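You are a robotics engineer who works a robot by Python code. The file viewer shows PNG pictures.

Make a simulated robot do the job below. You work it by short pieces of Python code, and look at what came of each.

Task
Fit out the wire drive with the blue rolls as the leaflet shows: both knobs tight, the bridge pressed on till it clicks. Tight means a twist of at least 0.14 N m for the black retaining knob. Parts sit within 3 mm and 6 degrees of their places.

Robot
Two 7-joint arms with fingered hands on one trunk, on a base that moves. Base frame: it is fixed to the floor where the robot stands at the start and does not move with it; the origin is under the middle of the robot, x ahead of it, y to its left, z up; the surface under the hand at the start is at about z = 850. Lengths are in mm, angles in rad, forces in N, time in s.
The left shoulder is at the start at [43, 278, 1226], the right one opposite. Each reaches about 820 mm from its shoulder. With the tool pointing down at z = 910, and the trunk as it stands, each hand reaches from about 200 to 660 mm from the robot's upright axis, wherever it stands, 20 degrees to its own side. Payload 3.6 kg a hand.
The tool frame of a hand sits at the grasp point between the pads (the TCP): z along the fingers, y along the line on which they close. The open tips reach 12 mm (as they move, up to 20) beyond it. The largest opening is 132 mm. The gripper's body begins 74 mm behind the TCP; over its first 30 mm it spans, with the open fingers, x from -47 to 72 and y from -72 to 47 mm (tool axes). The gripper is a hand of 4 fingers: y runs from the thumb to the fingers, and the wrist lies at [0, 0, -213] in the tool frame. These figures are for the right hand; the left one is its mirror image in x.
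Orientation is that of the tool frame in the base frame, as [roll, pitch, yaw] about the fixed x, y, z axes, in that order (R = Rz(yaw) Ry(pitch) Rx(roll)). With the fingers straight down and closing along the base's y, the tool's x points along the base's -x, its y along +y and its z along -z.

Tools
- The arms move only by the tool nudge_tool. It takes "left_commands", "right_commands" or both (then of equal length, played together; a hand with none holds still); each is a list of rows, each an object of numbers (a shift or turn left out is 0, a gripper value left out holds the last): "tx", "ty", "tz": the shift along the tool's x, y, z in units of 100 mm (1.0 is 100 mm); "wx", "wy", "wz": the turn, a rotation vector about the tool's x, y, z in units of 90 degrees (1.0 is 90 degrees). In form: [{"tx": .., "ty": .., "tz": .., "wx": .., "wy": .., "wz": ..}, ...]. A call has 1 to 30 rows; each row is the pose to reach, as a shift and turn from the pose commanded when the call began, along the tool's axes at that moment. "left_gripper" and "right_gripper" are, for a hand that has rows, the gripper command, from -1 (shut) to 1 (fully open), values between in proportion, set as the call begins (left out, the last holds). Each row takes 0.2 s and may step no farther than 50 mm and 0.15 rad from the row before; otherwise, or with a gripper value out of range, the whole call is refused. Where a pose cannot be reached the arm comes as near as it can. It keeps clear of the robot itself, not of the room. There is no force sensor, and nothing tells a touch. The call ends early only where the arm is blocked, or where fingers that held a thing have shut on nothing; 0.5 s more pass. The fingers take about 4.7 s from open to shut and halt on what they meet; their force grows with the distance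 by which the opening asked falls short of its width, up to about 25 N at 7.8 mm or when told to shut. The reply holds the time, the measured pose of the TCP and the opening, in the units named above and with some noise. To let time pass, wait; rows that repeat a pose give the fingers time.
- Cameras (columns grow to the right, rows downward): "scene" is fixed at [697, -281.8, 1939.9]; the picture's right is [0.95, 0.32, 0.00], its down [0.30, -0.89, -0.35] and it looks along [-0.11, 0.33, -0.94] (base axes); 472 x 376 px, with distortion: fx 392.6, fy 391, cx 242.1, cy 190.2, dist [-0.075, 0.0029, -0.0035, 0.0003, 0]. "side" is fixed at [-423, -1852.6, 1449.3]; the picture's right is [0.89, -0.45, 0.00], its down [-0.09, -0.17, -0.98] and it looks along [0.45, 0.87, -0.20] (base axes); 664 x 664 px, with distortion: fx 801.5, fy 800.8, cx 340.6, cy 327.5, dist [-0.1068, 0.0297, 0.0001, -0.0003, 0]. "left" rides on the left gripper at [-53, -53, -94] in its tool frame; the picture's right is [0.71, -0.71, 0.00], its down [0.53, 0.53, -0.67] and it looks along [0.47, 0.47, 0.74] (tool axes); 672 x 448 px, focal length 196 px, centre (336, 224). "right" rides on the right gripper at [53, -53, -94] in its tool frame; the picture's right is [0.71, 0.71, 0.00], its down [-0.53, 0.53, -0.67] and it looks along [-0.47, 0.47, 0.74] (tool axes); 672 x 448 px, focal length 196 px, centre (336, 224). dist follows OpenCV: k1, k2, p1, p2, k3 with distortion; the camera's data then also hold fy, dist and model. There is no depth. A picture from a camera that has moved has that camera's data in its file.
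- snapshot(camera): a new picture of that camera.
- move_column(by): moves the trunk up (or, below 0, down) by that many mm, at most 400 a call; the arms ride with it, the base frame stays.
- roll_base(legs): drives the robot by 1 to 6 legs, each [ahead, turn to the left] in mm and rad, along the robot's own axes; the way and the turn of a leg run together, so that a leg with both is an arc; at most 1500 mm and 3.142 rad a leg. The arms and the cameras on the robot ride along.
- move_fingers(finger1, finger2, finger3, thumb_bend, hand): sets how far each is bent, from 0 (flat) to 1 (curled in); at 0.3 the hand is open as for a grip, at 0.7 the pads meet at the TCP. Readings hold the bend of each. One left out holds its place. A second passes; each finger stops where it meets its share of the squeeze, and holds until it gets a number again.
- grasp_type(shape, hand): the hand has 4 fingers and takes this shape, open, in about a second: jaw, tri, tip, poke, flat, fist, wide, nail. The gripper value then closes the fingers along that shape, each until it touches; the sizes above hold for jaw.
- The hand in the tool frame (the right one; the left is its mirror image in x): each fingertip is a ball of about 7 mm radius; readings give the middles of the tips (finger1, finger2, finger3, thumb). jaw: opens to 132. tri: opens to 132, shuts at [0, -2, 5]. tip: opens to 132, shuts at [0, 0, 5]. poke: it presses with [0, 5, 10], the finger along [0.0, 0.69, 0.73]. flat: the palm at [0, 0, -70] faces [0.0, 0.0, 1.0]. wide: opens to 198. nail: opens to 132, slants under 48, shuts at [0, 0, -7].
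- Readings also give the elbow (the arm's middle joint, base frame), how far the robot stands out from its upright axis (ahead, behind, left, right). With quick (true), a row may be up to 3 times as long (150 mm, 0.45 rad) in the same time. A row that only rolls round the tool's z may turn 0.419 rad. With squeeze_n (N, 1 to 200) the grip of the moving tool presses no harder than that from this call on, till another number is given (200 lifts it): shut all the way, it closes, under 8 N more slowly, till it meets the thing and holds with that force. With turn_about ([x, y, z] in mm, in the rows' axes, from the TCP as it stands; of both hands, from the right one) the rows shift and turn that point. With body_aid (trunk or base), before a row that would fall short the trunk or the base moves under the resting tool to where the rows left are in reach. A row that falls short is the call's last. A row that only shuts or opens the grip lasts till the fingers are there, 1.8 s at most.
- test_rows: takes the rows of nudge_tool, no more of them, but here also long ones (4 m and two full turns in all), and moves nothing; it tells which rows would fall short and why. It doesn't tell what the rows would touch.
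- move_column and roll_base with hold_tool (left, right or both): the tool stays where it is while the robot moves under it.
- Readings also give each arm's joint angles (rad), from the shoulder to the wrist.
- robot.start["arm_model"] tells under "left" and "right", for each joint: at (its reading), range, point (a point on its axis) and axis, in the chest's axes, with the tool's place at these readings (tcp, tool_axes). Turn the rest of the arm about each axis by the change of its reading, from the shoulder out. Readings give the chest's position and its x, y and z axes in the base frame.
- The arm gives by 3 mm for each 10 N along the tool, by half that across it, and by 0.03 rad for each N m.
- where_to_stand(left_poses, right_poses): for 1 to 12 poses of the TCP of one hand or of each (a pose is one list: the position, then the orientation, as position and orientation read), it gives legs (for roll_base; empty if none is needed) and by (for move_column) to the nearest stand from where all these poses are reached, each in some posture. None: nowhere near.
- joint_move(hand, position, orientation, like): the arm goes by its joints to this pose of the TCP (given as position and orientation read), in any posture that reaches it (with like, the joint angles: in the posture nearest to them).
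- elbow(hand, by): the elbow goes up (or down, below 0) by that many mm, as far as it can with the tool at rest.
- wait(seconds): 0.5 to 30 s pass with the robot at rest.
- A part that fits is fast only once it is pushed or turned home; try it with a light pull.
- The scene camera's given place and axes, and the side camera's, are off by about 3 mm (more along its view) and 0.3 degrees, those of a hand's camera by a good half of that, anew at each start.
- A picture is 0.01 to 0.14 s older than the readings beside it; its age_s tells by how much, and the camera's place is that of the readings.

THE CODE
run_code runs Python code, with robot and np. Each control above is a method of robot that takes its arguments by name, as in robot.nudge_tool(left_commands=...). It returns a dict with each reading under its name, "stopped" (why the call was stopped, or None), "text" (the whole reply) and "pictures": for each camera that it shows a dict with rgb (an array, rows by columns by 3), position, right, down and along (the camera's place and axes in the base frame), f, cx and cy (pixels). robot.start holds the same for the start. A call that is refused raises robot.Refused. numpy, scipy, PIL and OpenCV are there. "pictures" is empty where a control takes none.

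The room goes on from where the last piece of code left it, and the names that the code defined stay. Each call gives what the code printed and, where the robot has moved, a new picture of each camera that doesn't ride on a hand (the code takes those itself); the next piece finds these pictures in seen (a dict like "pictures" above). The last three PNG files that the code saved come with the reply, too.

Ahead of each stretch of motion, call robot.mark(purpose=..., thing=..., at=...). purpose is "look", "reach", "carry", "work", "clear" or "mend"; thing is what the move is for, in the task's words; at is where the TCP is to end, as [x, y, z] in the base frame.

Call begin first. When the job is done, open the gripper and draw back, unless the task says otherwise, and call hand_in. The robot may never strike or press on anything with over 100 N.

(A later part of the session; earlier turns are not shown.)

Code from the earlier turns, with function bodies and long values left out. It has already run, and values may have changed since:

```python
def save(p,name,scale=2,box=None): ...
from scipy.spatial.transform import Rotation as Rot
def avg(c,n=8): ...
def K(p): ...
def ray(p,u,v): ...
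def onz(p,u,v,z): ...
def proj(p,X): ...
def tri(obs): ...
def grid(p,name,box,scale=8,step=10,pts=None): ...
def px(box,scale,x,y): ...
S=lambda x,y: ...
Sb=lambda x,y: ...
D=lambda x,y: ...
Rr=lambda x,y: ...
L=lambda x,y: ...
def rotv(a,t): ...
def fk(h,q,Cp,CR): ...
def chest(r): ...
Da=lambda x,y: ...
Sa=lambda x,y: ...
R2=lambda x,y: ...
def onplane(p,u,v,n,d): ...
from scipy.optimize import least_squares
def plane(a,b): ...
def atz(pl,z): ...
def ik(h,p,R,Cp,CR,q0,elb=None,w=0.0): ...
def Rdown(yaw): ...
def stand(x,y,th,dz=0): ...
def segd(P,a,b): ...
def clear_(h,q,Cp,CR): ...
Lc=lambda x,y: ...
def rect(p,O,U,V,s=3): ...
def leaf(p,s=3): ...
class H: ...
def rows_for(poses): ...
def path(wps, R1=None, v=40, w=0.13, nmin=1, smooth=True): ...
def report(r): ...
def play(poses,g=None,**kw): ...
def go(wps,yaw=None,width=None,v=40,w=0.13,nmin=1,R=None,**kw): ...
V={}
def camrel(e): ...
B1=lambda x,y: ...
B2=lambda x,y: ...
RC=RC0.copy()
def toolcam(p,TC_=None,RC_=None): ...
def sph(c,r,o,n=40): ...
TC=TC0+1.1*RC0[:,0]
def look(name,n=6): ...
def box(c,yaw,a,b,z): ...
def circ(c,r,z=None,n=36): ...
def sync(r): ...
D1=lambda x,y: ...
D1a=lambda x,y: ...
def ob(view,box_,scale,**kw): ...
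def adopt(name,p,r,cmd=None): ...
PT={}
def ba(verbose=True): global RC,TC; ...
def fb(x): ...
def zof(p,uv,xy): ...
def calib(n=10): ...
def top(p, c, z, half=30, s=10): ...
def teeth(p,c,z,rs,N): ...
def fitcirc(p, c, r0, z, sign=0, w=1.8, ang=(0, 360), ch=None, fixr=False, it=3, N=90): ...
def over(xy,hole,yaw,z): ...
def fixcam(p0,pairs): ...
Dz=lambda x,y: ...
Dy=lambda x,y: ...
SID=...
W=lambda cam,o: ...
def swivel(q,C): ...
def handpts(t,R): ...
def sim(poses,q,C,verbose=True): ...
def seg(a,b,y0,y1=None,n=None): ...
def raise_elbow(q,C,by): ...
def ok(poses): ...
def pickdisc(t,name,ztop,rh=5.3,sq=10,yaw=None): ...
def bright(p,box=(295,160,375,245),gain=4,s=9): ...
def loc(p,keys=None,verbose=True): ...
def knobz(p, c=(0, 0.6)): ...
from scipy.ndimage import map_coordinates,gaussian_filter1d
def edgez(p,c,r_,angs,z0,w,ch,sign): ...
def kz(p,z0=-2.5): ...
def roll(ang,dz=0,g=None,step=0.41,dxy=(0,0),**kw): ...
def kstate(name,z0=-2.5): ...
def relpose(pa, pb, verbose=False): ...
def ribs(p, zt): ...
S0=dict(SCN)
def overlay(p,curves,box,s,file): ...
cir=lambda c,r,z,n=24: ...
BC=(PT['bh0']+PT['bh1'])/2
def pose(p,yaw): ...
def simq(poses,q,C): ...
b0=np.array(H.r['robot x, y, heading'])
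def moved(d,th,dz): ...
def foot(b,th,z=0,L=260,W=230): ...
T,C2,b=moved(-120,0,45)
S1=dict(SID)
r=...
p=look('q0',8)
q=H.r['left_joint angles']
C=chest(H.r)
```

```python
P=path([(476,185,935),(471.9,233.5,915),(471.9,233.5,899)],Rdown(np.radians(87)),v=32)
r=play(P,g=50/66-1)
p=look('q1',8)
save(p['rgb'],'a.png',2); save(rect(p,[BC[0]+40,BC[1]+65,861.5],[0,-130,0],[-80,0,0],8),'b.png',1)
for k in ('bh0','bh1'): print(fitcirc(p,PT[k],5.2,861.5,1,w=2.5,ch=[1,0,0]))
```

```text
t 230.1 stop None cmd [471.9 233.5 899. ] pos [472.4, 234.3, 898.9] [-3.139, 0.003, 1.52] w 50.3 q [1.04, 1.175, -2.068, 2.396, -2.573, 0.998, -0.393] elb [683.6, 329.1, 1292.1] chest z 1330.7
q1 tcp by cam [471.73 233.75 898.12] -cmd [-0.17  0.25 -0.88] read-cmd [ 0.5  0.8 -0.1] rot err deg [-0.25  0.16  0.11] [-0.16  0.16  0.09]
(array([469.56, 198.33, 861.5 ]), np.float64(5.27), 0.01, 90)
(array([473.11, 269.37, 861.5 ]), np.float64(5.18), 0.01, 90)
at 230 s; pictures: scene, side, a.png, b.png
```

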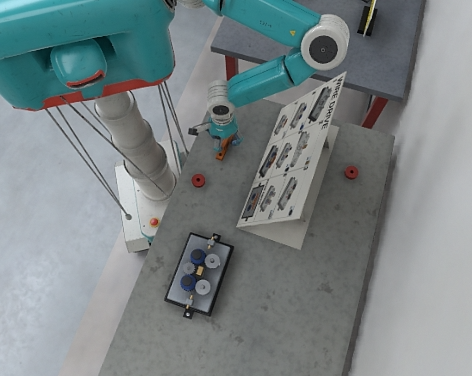

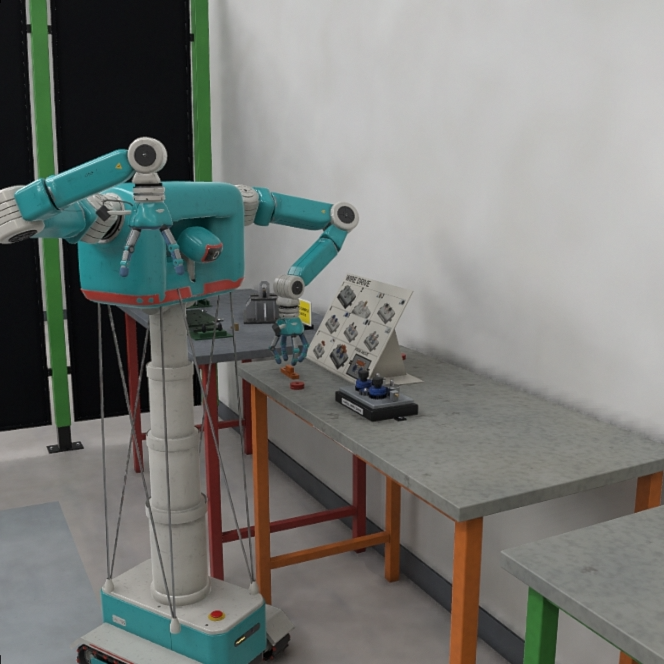

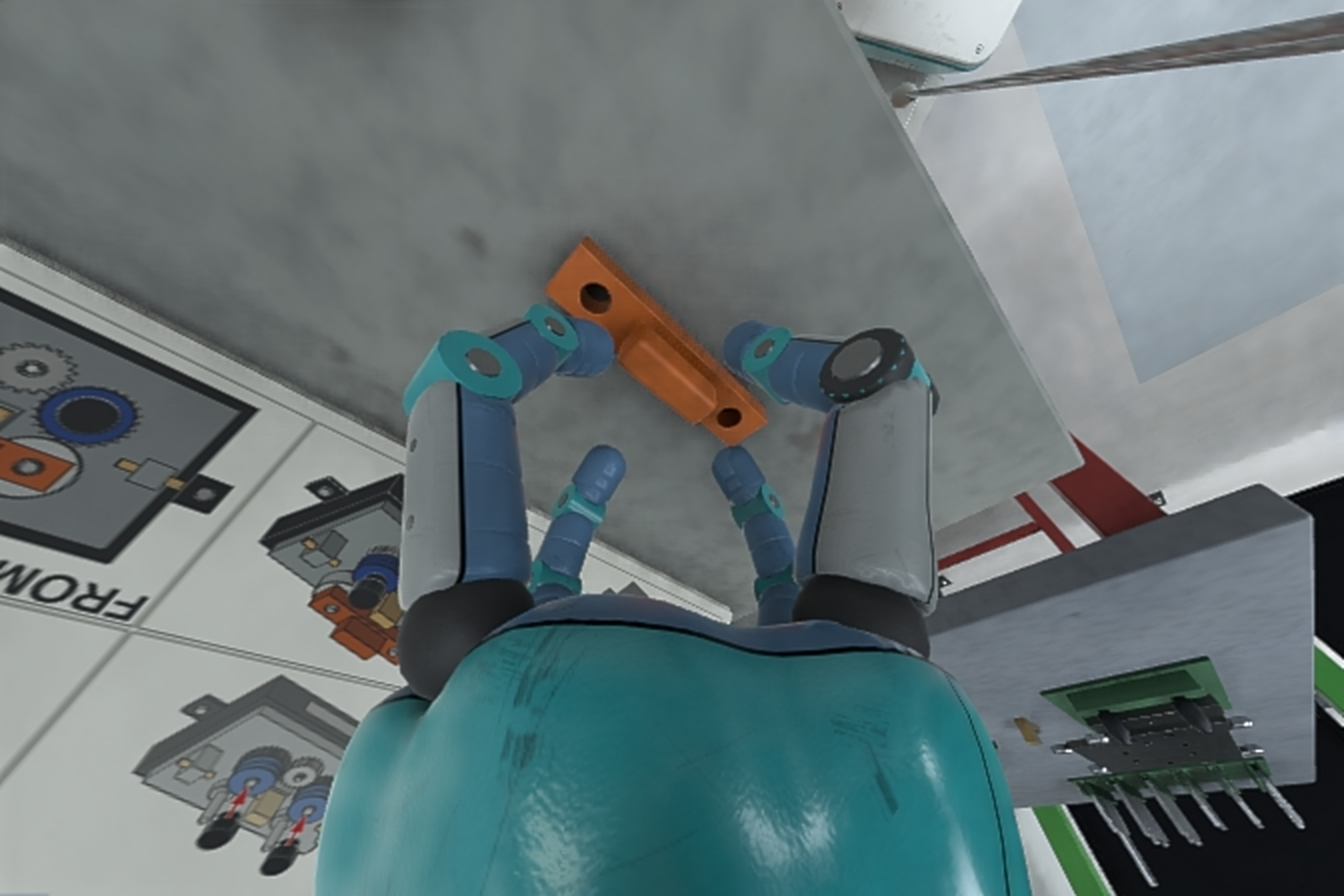

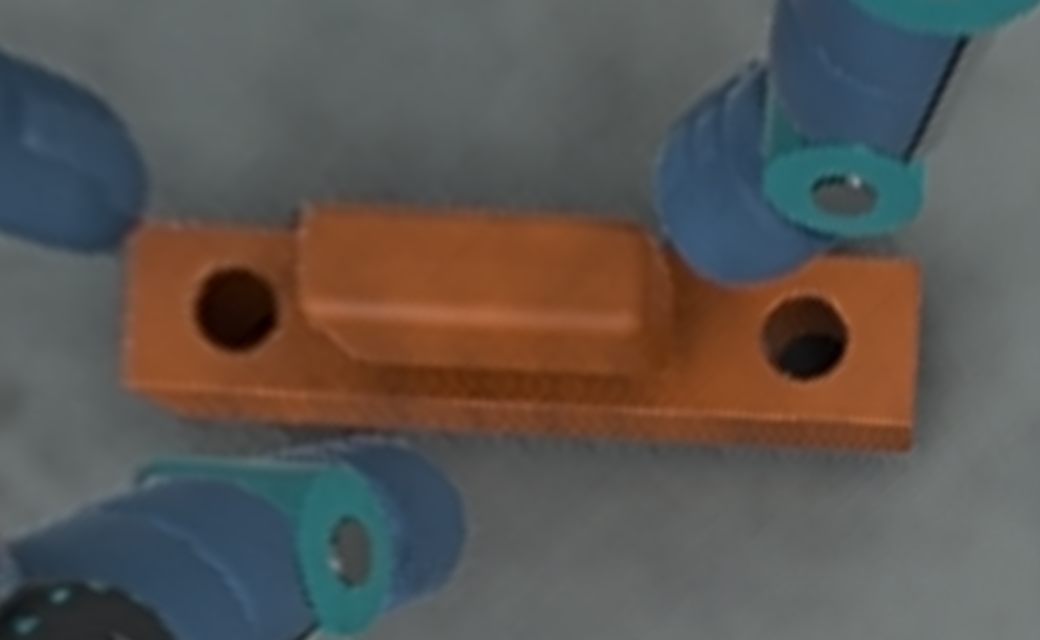

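```python
T=toolcam(p); z=37.5
for i in range(3):
    a=fitcirc(T,[-36,0],5.2,z,1,w=2.5,ch=[1,0,0]); b=fitcirc(T,[36,0],5.2,z,1,w=2.5,ch=[1,0,0]); L=np.linalg.norm(a[0]-b[0]); print(z,a,b,L)
    m=(a[0]+b[0])/2; z=(z-TC[2])*72/L+TC[2]
ang=np.degrees(np.arctan2(*(H.R@(b[0]-a[0]))[1::-1])); t=H.p+H.R@m; print(t,ang)
t[2]=874.6
r=go(t,v=13,yaw=ang)
p=look('q2'); T=toolcam(p); a=fitcirc(T,[-36,0],5.25,13.8,1,w=2.5,ch=[1,0,0]); print(a)
if r['stopped'] is None:
    r=play([(H.p,H.R)],g=-1,squeeze_n=18); print(r['left_fingertips'])
    p=look('q3'); T=toolcam(p); print(fitcirc(T,[-36,0],5.25,13.8,1,w=2.5,ch=[1,0,0]))
save(np.hstack([V['q2']['rgb'][110:280,250:420],p['rgb'][110:280,250:420]]),'a.png',4)
save(rect(T,[-65,-30,13.8],[130,0,0],[0,60,0],9),'b.png',1)
```

```text
37.5 (array([-35.23,   0.  ,  37.5 ]), np.float64(5.3), 0.0, 90) (array([36.5 ,  0.09, 37.5 ]), np.float64(5.23), 0.0, 90) 71.73201378561517
37.997073791816035 (array([-35.16,   0.21,  38.  ]), np.float64(5.33), 0.01, 90) (array([36.84,  0.3 , 38.  ]), np.float64(5.25), 0.01, 90) 71.99268356051897
38.01064605680688 (array([-35.16,   0.21,  38.01]), np.float64(5.33), 0.01, 90) (array([36.85,  0.3 , 38.01]), np.float64(5.25), 0.01, 90) 72.00593378763963
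[472.2  234.33 860.99] 86.9297567049466
t 231.0 stop None cmd [472.2  234.33 874.6 ] pos [472.4, 234.1, 874.5] [-3.138, 0.001, 1.523] w 50.3 q [0.988, 1.131, -2.059, 2.318, -2.602, 0.97, -0.389] elb [677.3, 323.3, 1271.5] chest z 1330.7
q2 tcp by cam [472.26 234.97 874.99] -cmd [0.06 0.64 0.39] read-cmd [ 0.2  -0.23 -0.1 ] rot err deg [-0.25  0.21  0.3 ] [-0.05  0.21  0.33]
(array([-33.96,   1.64,  13.8 ]), np.float64(7.39), 0.31, 70)
t 233.3 stop None cmd [472.2  234.33 874.6 ] pos [472.5, 234.3, 874.4] [-3.138, 0.001, 1.523] w 20.6 q [0.986, 1.131, -2.059, 2.318, -2.602, 0.97, -0.389] elb [677.3, 323.3, 1271.5] chest z 1330.7
[[-22.7, 0.6, 4.3], [0.5, 11.9, 5.2], [25.4, -0.6, 4.8], [0.3, -10.8, 4.4]]
q3 tcp by cam [472.38 235.21 874.92] -cmd [0.18 0.88 0.32] read-cmd [ 0.3  -0.03 -0.2 ] rot err deg [-0.23  0.19  0.32] [-0.05  0.21  0.33]
(array([-34.19,   0.34,  13.8 ]), np.float64(5.35), 0.11, 76)
at 233 s; pictures: scene, side, a.png, b.png
```

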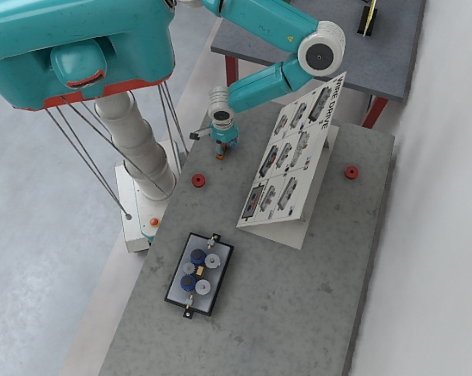

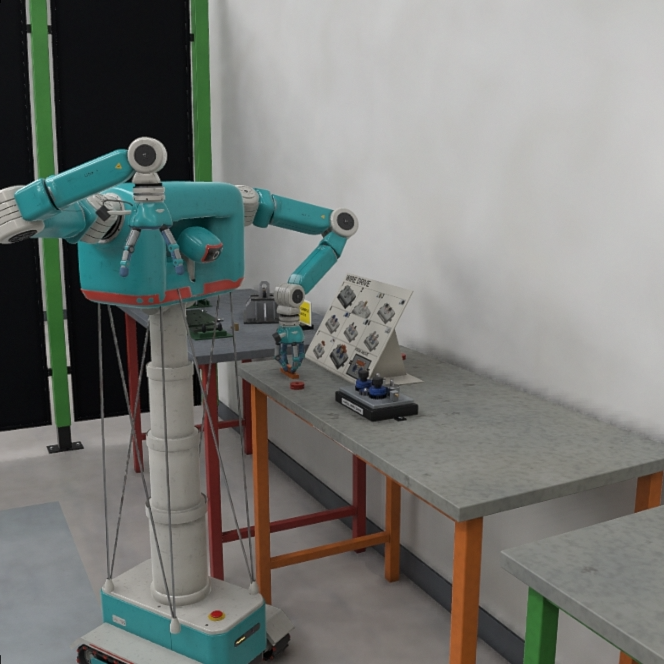

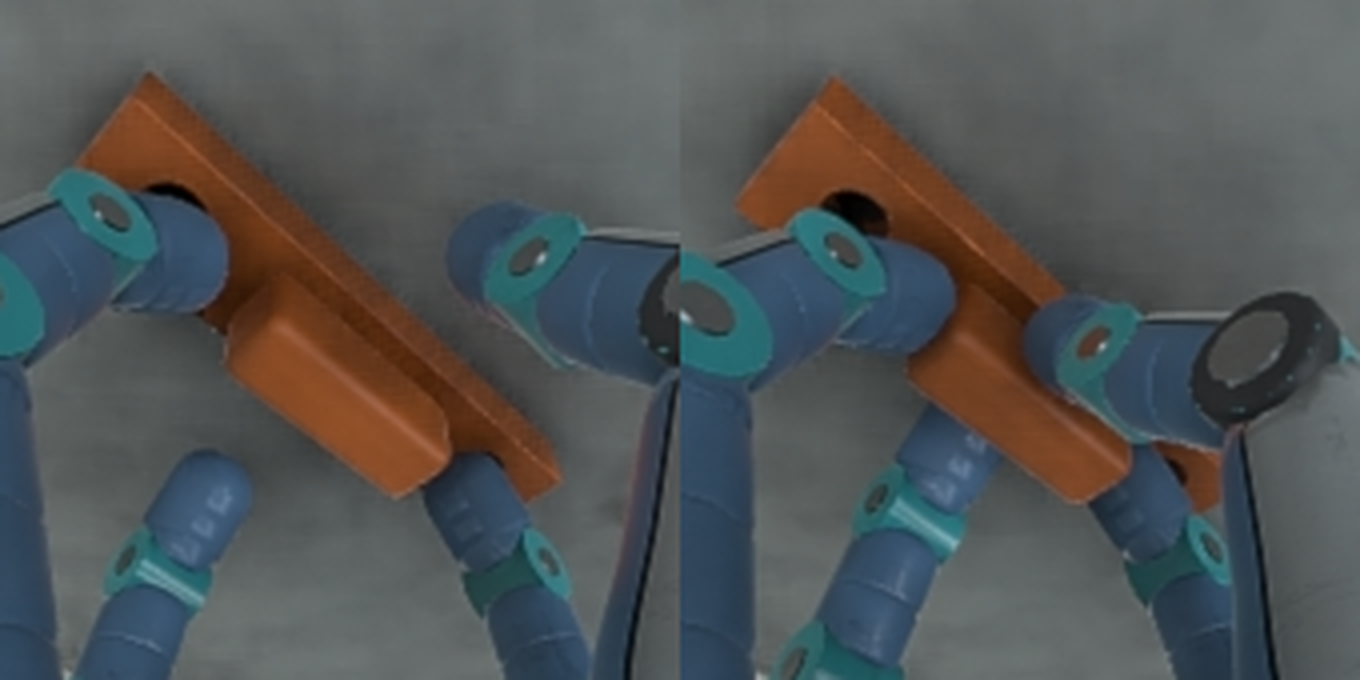

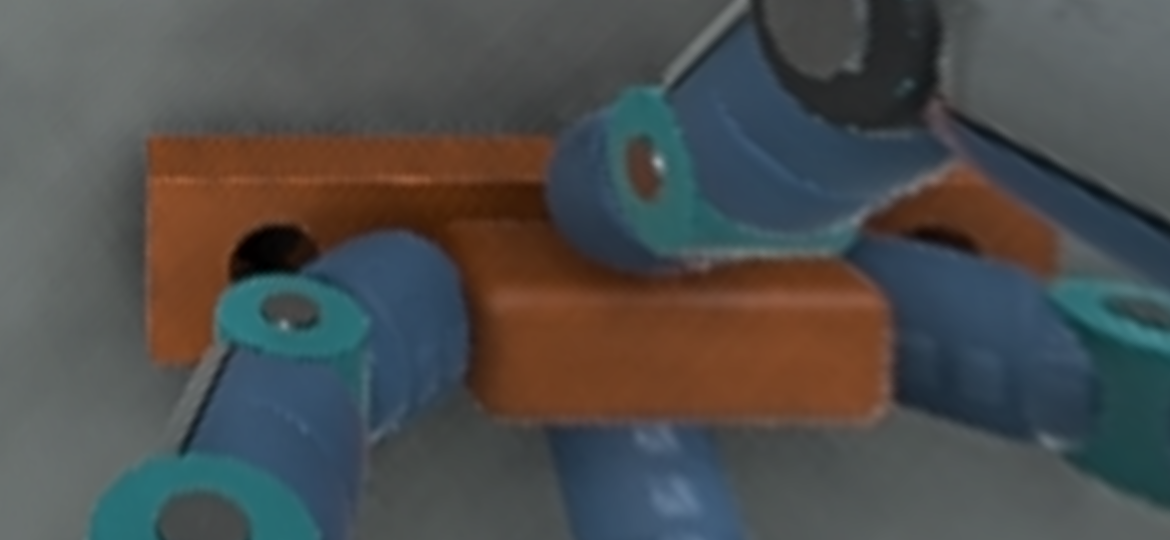

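```python
from scipy.ndimage import gaussian_filter1d
def bmodel(D,full):
    a,b,h,rh,d,e=D; E=[]
    def line(p0,p1,n,N,ch):
        for u in np.linspace(0,1,N): E.append((np.array(p0)+(np.array(p1)-p0)*u,np.array(n,float),ch))
    line([-a+2,-b,h],[45 if full else -8,-b,h],[0,-1,0],24,0)
    line([-a,-b+1,0],[-a,b-2,0],[-1,0,0],10,0)
    line([-a+1.5,b,0],[-42 if full else -a+4,b,0],[0,1,0],3,0)
    line([-15,d,-e],[15,d,-e],[0,1,0],14,0)
    if full:
        line([a,-b+2,0],[a,b-3,0],[1,0,0],6,0); line([32,b,0],[45,b,0],[0,1,0],6,0)
    else: line([a,-3,0],[a,-1,0],[1,0,0],3,0)
    for c,(t0,t1),N in ((-36,(0,350) if full else (185,315),14),(36,(0,350) if full else (240,300),14 if full else 5)):
        for t in np.radians(np.linspace(t0,t1,N)):
            n=np.array([np.cos(t),np.sin(t),0]); E.append((np.array([c,0,0])+rh*n,n,1))
    return np.array([x[0] for x in E]),np.array([x[1] for x in E]),np.array([x[2] for x in E])
def bfit(p,x0,D,full=False,fitD=False,sig=(3,3,0.6,0.01,0.01,0.05),show=None):
    T=toolcam(p); im=p['rgb'].astype(np.float32); G=[-(im@np.array([1,-.5,-.5],np.float32)),im[...,0]]
    x=np.array(x0,float); D=np.array(D,float); D0=D.copy()
    for it,w in enumerate((2.0,1.2,1.0)):
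        X,N,ch=bmodel(D,full); R=Rot.from_rotvec(x[3:]).as_matrix(); Xw=X@R.T+x[:3]; Nw=N@R.T
        s=np.linspace(-w,w,61); uv=proj(T,(Xw[:,None]+s[None,:,None]*Nw[:,None]).reshape(-1,3)).reshape(len(X),61,2)
        v=np.where(ch[:,None]==0,map_coordinates(G[0],[uv[...,1],uv[...,0]],order=3),map_coordinates(G[1],[uv[...,1],uv[...,0]],order=3))
        dv=gaussian_filter1d(v,4,axis=1,order=1,mode='nearest'); j=dv.argmax(1); good=(j>3)&(j<57)
        m=uv[np.arange(len(X)),j]
        tg=proj(T,Xw+np.cross(R[:,2],Nw)*0.1)-proj(T,Xw); nn=np.c_[-tg[:,1],tg[:,0]]; nn/=np.linalg.norm(nn,axis=1)[:,None]
        def f(y):
            DD=y[6:] if fitD else D
            Xm=bmodel(DD,full)[0]@Rot.from_rotvec(y[3:6]).as_matrix().T+y[:3]
            return np.r_[(((proj(T,Xm)-m)*nn).sum(1)/0.3)[good],(y[:6]-x0)/sig,(y[6:]-D0)/[1,1,1,0.3,0.3,2] if fitD else []]
        o=least_squares(f,np.r_[x,D] if fitD else x,loss='soft_l1',x_scale='jac'); x=o.x[:6]
        if fitD: D=o.x[6:]
    R=Rot.from_rotvec(x[3:]).as_matrix(); hb=np.array([[-36,0,D[2]],[36,0,D[2]]])@R.T+x[:3]
    print('bridge',x[:3],'deg',np.degrees(x[3:]),'rms px',round(0.3*np.sqrt(np.mean(o.fun[:good.sum()]**2)),2),good.sum(),'/',len(good),'hole bottoms',hb.round(2).tolist(),D if fitD else '')
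    if show: overlay(T,[bmodel(D,full)[0]@R.T+x[:3]],(250,105,420,280),6,show)
    return x,D,hb
x1,BD,_=bfit(V['q1'],[0.85,0.25,38,0,0,0],[50,10,11,5.3,7,15],True,True,sig=(3,3,0.6,0.003,0.003,0.05),show='a.png')
x3,_,hb=bfit(V['q3'],[1.6,0.3,13.7,0,0,0],BD,sig=(3,3,0.6,0.005,0.005,0.05),show='b.png')
```

```text
bridge [ 0.82  0.29 38.09] deg [-0.   -0.07  0.04] rms px 0.13 91 / 91 hole bottoms [[-35.2, 0.26, 49.23], [36.8, 0.32, 49.32]] [50.13 10.45 11.18  5.33  6.95 13.44]
bridge [ 1.5  -0.24 12.67] deg [ 3.21 -0.3   0.3 ] rms px 0.15 73 / 73 hole bottoms [[-34.56, -1.04, 23.64], [37.44, -0.68, 24.03]]
at 233 s; pictures: a.png, b.png
```

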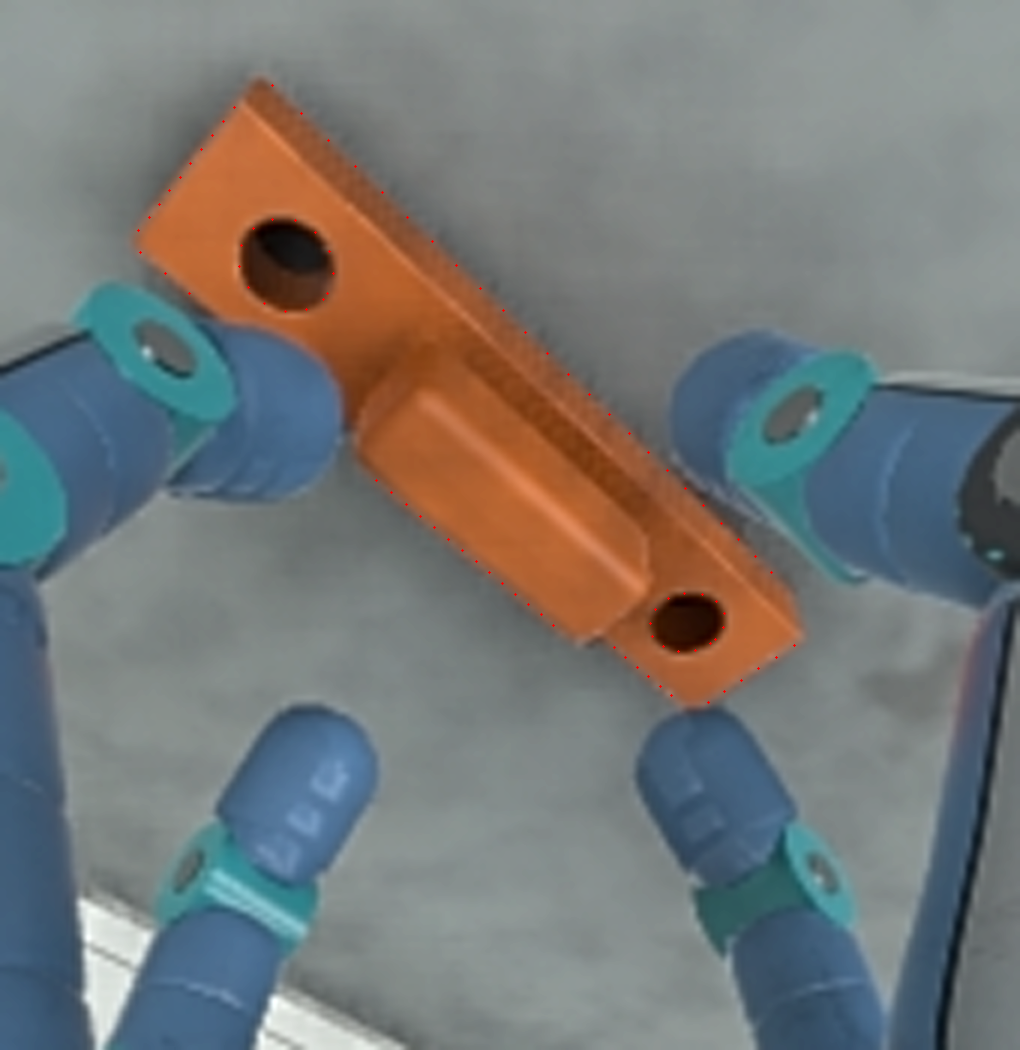

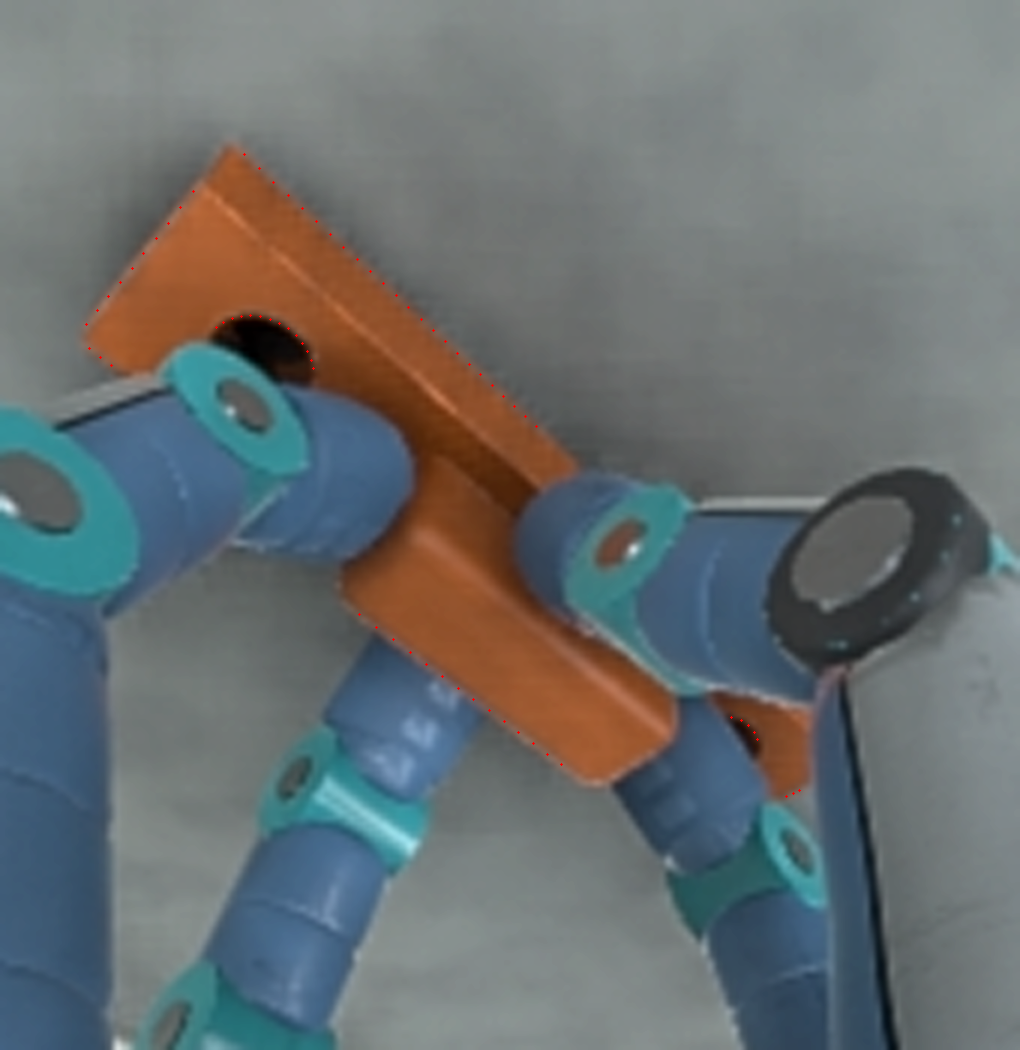

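```python
x2,_,_=bfit(V['q2'],[0,0,13.7,0,0,0],BD,sig=(3,3,0.6,0.05,0.02,0.05),show='a.png')
x3,_,hb=bfit(V['q3'],[1.6,0.3,13.7,0,0,0],BD,sig=(3,3,1,0.08,0.02,0.05))
ims=[rect(toolcam(V[n]),[-60,-20,z],[120,0,0],[0,42,0],10) for n,z in (('q1',38.09),('q2',13.6),('q3',13.6))]
for im in ims:
    for y in range(0,420,50): im[y,::6]=(0,255,255)
save(np.vstack(ims),'b.png',1)
```

```text
bridge [ 0.33 -1.69 10.73] deg [-2.51 -2.5   1.12] rms px 0.29 70 / 73 hole bottoms [[-36.12, -1.94, 20.34], [35.8, -0.47, 23.44]] 
bridge [ 1.51 -0.2  12.78] deg [ 3.77 -0.28  0.22] rms px 0.15 73 / 73 hole bottoms [[-34.54, -1.06, 23.76], [37.46, -0.8, 24.12]]
at 233 s; pictures: a.png, b.png
```

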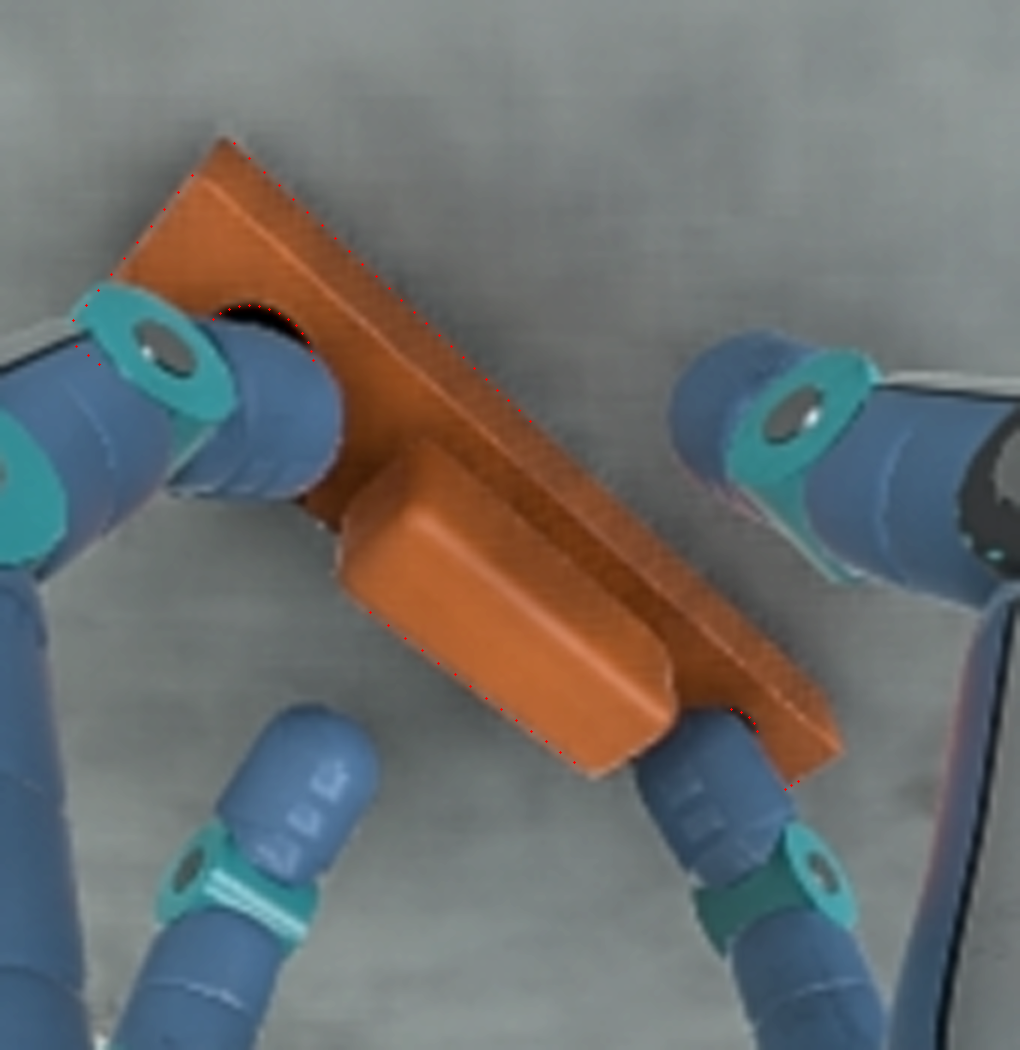

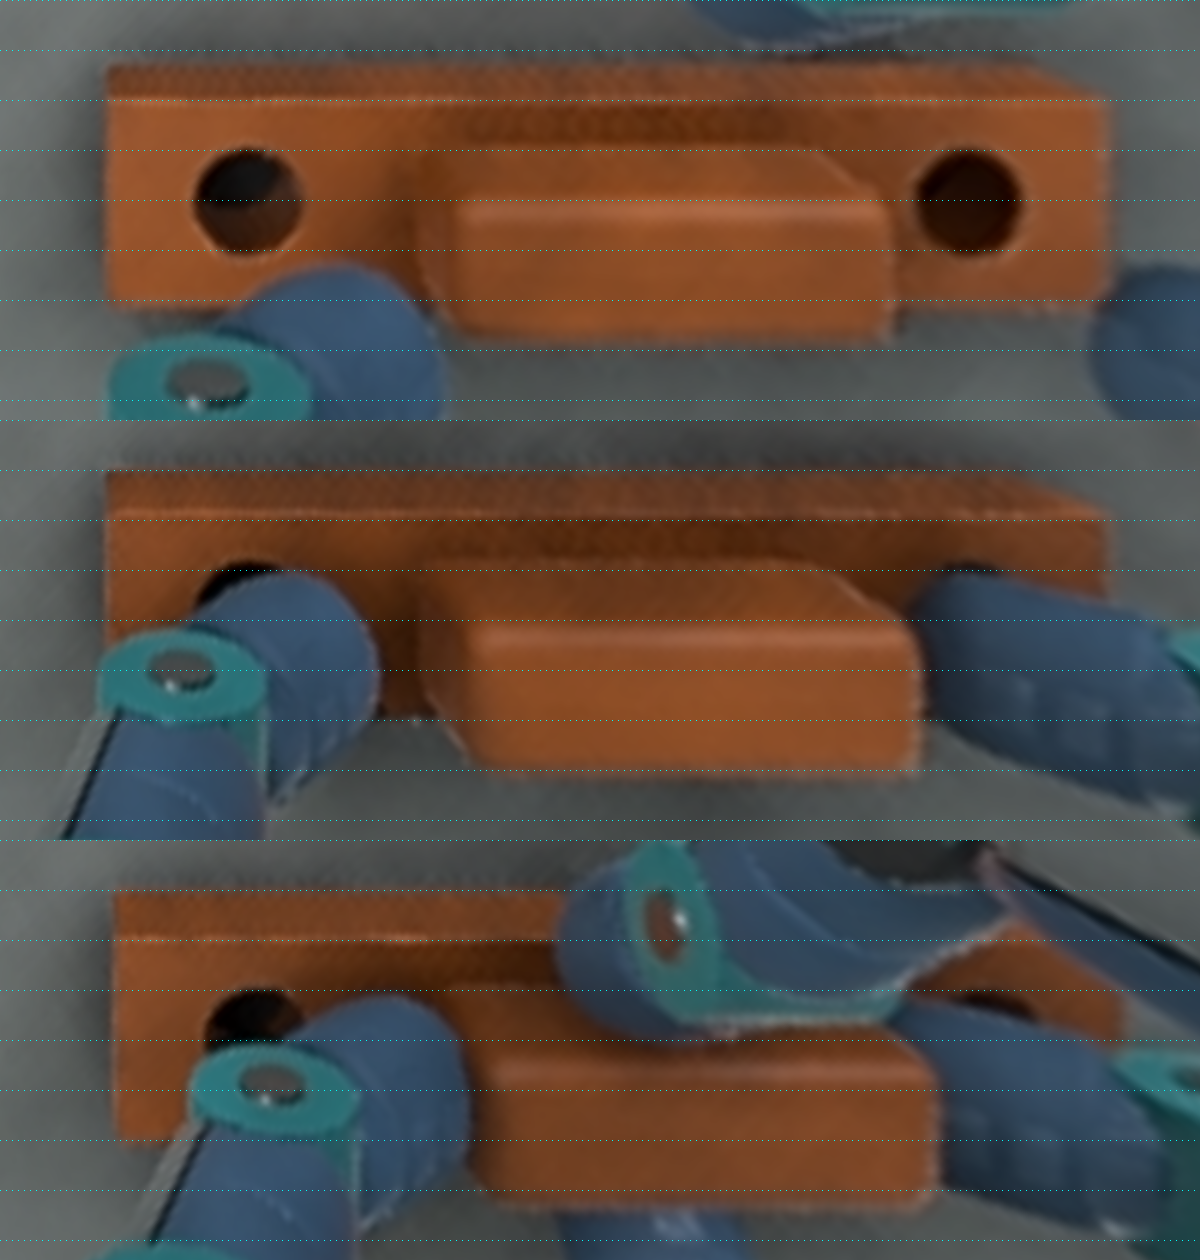

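```python
PM=(PT['BL']+PT['BR'])/2; pang=np.arctan2(*(PT['BL']-PT['BR'])[1::-1]); RB=Rdown(pang)
def bgoal(x,zb,k=1.0):
    # hand pose that puts the bridge's underside centre over the pins at height zb
    Rb=Rot.from_rotvec(x[3:]).as_matrix(); c=x[:3]+Rb@[0,0,BD[2]]
    R=RB@Rot.from_rotvec(x[3:]*[k,k,1]).as_matrix().T
    return np.r_[PM[:2],zb]-R@c,R
t,R=bgoal(x3,931.5,0.85); print(t,np.degrees(pang))
P=path([(472.2,234.3,905),(505,60,965),(t[0]-3,t[1]+45,976),(t[0],t[1],972),t],R,v=36)
print(len(P),ok(P)); sim(P,H.r['left_joint angles'],chest(H.r),False); print([a.round().tolist() for a,_ in P])
robot.mark(purpose='carry',thing='bridge',at=[t[0],t[1],940])
r=play(P); print(r['left_fingertips'])
p=look('q4',8); loc(p)
x4,_,hb=bfit(p,x3,BD,sig=(3,3,0.6,0.08,0.01,0.05),show='b.png')
print('holes in world',hb@p['Rtb'].T+p['ptb'],PT['BR'],PT['BL'])
save(p['rgb'],'a.png',2)
```

```text
[ 562.57 -161.61  955.45] 89.83935618085845
15 True
  min arm 125 hand 69 err 0.0 end [ 1.36  0.42 -1.68  0.87 -1.47  1.15 -1.41] [ 559.  102. 1285.] 19 arm 173
[[473.0, 231.0, 897.0], [477.0, 211.0, 912.0], [482.0, 184.0, 922.0], [487.0, 156.0, 932.0], [493.0, 126.0, 942.0], [499.0, 94.0, 953.0], [506.0, 62.0, 961.0], [515.0, 28.0, 966.0], [525.0, -4.0, 969.0], [535.0, -37.0, 971.0], [544.0, -68.0, 973.0], [553.0, -97.0, 974.0], [559.0, -125.0, 975.0], [562.0, -151.0, 972.0], [563.0, -162.0, 955.0]]
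t 236.8 stop None cmd [ 562.57 -161.61  955.45] pos [562.9, -163.4, 955.7] [3.087, 0.001, 1.571] w 20.6 q [1.377, 0.419, -1.712, 0.876, -1.44, 1.127, -1.407] elb [558.5, 105.0, 1292.9] chest z 1332.7
[[-22.2, -0.1, 4.1], [0.3, 10.5, 3.7], [25.4, -0.6, 4.8], [0.3, -10.8, 4.4]]
q4 tcp by cam [ 563.72 -162.42  954.33] -cmd [ 1.15 -0.81 -1.12] read-cmd [ 0.33 -1.79  0.25] rot err deg [-0.35  0.17 -0.3 ] [-0.29  0.08 -0.05]
loc [] [ 563.06 -162.48  955.16] -cmd [ 0.49 -0.87 -0.29] res []
bridge [ 1.54 -0.3  12.55] deg [ 1.28 -0.13  0.32] rms px 0.23 73 / 73 hole bottoms [[-34.49, -0.76, 23.65], [37.51, -0.35, 23.81]] 
holes in world [[ 563.51 -197.    931.56]
 [ 564.07 -125.    931.31]] [ 562.87 -196.12  927.08] [ 563.08 -123.99  927.05]
at 237 s; pictures: scene, side, b.png, a.png
```

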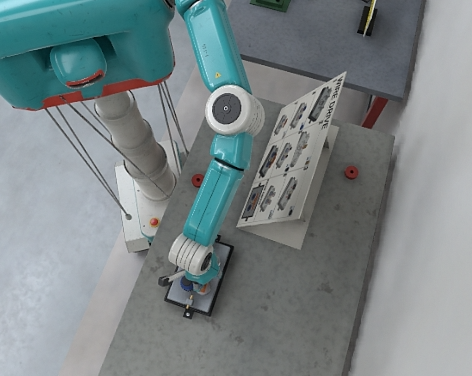

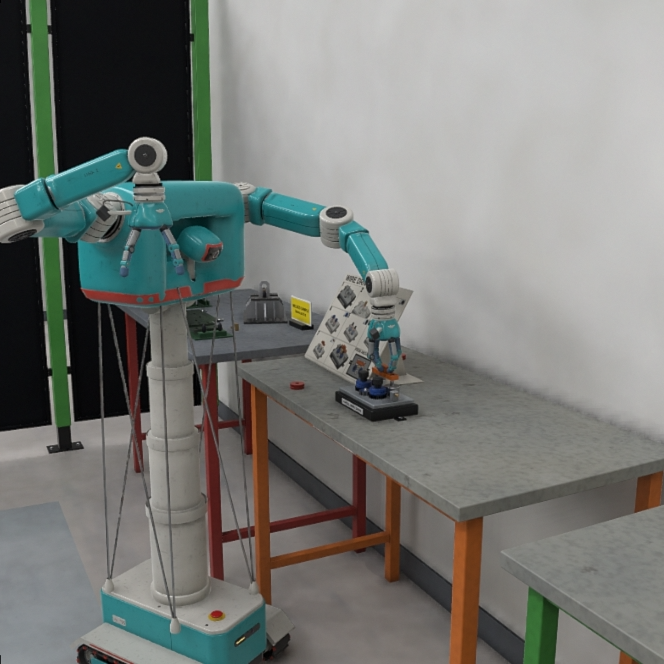

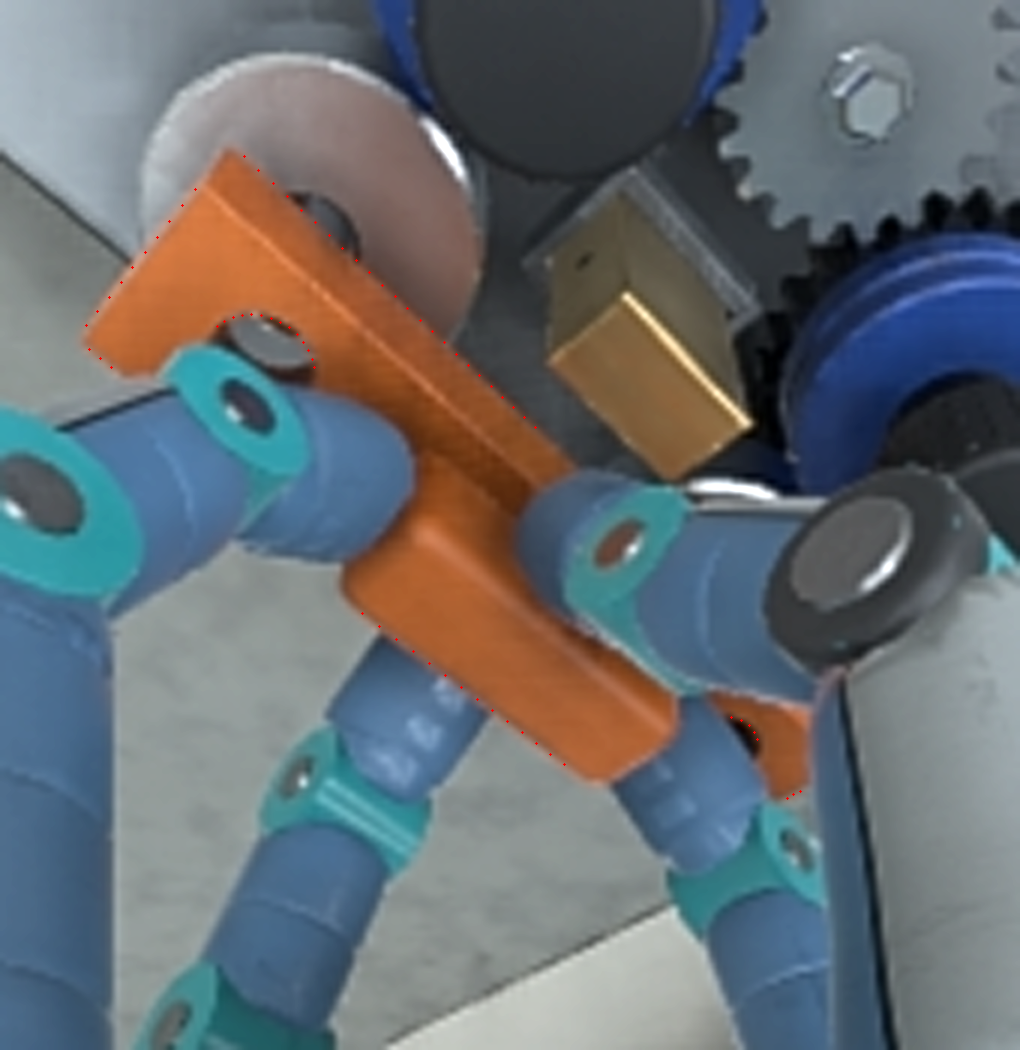

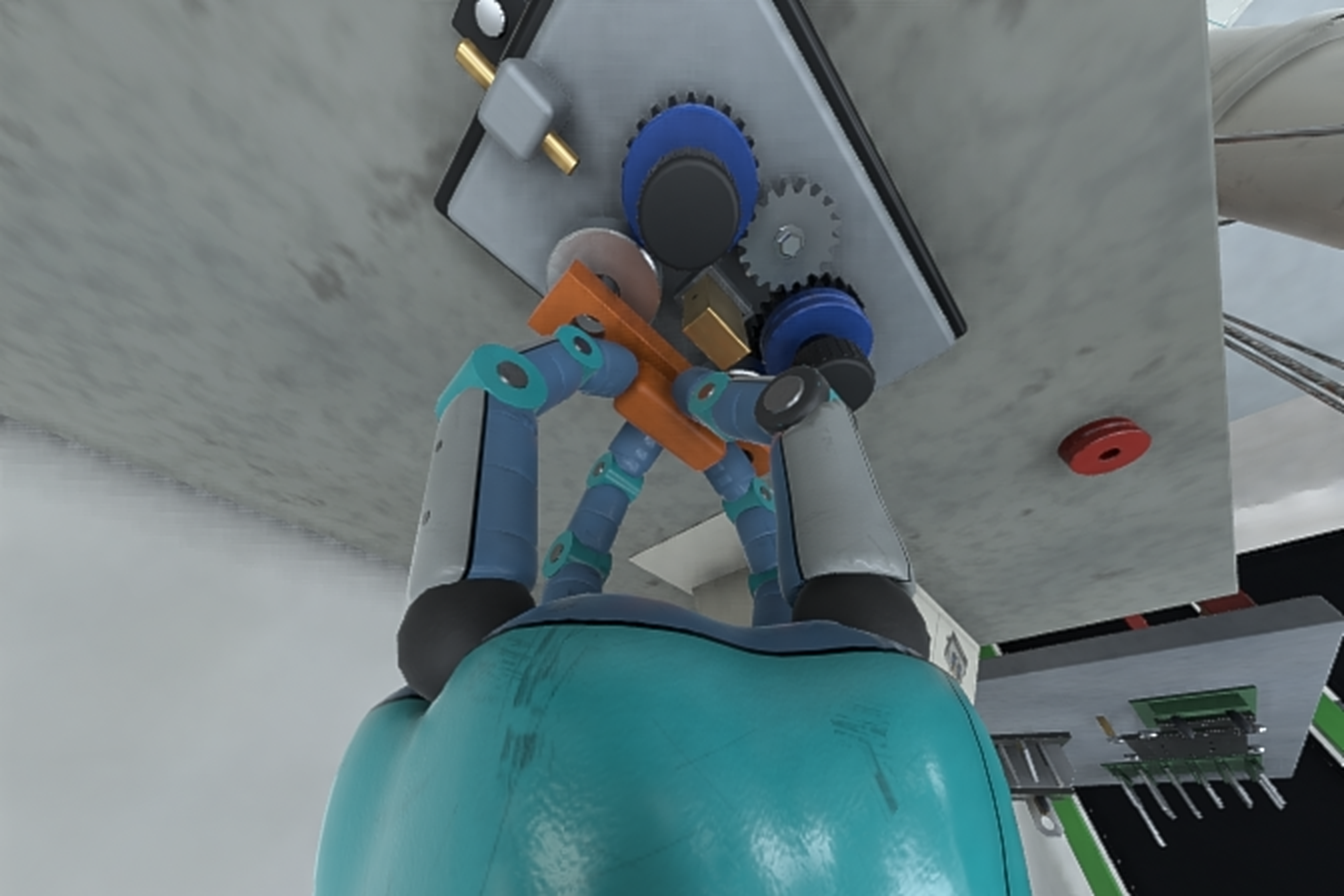

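```python
def loc2(p,feats):
    pt=(p['pt']+p['read']+p['cmd'])/3 if np.linalg.norm(p['read']-p['cmd'])<2.5 else (p['pt']+p['read'])/2
    Rt=Rot.from_matrix([p['Rt'],p['readR']]).mean().as_matrix()
    def cam(x):
        q=dict(p); R=Rot.from_rotvec(x[3:]).as_matrix()@Rt; q['position']=pt+x[:3]+R@TC; q['right'],q['down'],q['along']=(R@RC).T; q['ptb']=pt+x[:3]; q['Rtb']=R; return q
    x=np.zeros(6)
    for it in range(2):
        q=cam(x); O=[]
        for X,r_,kw in feats:
            f=fitcirc(q,X,r_,X[2],**dict(dict(sign=-1,w=1.8 if it==0 else 0.9),**kw)); O.append((X,proj(q,f[0])[0]))
            if it: print('   ',f)
        o=least_squares(lambda x:np.r_[np.concatenate([(proj(cam(x),X)[0]-uv)/0.3 for X,uv in O]),x[:3]/0.7,x[3:]/0.0015],x,x_scale='jac',loss='soft_l1',f_scale=2); x=o.x
    p.update(cam(x)); print('loc2',p['ptb'],'-cmd',p['ptb']-p['cmd'],'rot',np.degrees(Rot.from_matrix(p['Rtb']@p['cmdR'].T).as_rotvec()),'res',np.round(o.fun[:-6]*0.3,1))
hx=[fitcirc(V[n],PT['hex'],3,902.6,-1,w=1.2) for n in ('o3','o4','o5')]; print(hx); HX=np.mean([h[0] for h in hx],0)
FE=[(PT['boltR'],4.55,{}),(HX,hx[0][1],dict(w=1.2)),(PT['BR'],3.66,dict(ang=(-60,100),fixr=True))]
p=V['q4']; loc2(p,FE)
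for x in (x3,x4):
    hb=np.array([[-36,0,BD[2]],[36,0,BD[2]]])@Rot.from_rotvec(x[3:]).as_matrix().T+x[:3]
    print('holes-pins',hb@p['Rtb'].T+p['ptb']-[PT['BR'],PT['BL']])
overlay(p,[cir(PT['BR'],3.66,927),cir(PT['BR'],20,912,60),cir(HX,3,902.6),cir(PT['FR'],20,912,60)],(260,40,430,200),6,'a.png')
ims=[rect(toolcam(V[n]),[-60,-20,z],[120,0,0],[0,42,0],10) for n,z in (('q3',13.6),('q4',13.6))]
for im in ims:
    for y in range(0,420,50): im[y,::6]=(0,255,255)
save(np.vstack(ims),'b.png',1)
```

```text
[(array([ 507.68, -159.94,  902.6 ]), np.float64(3.15), 0.18, 89), (array([ 508.18, -160.26,  902.6 ]), np.float64(3.32), 0.18, 90), (array([ 508.04, -159.78,  902.6 ]), np.float64(2.84), 0.12, 87)]
    (array([ 542.1 , -272.33,  856.33]), np.float64(4.64), 0.14, 79)
    (array([ 508.3 , -159.58,  902.6 ]), np.float64(2.92), 0.12, 90)
    (array([ 562.18, -195.97,  927.08]), 3.66, 0.27, 78)
loc2 [ 562.31 -162.06  955.67] -cmd [-0.26 -0.45  0.22] rot [-0.27  0.15 -0.13] res [ 0.3  0.1  0.3 -0.8 -0.6  0.6]
holes-pins [[-0.4  -0.5   4.83]
 [-0.23 -0.63  4.46]]
holes-pins [[-0.1  -0.44  4.96]
 [ 0.2  -0.57  4.8 ]]
at 237 s; pictures: a.png, b.png
```

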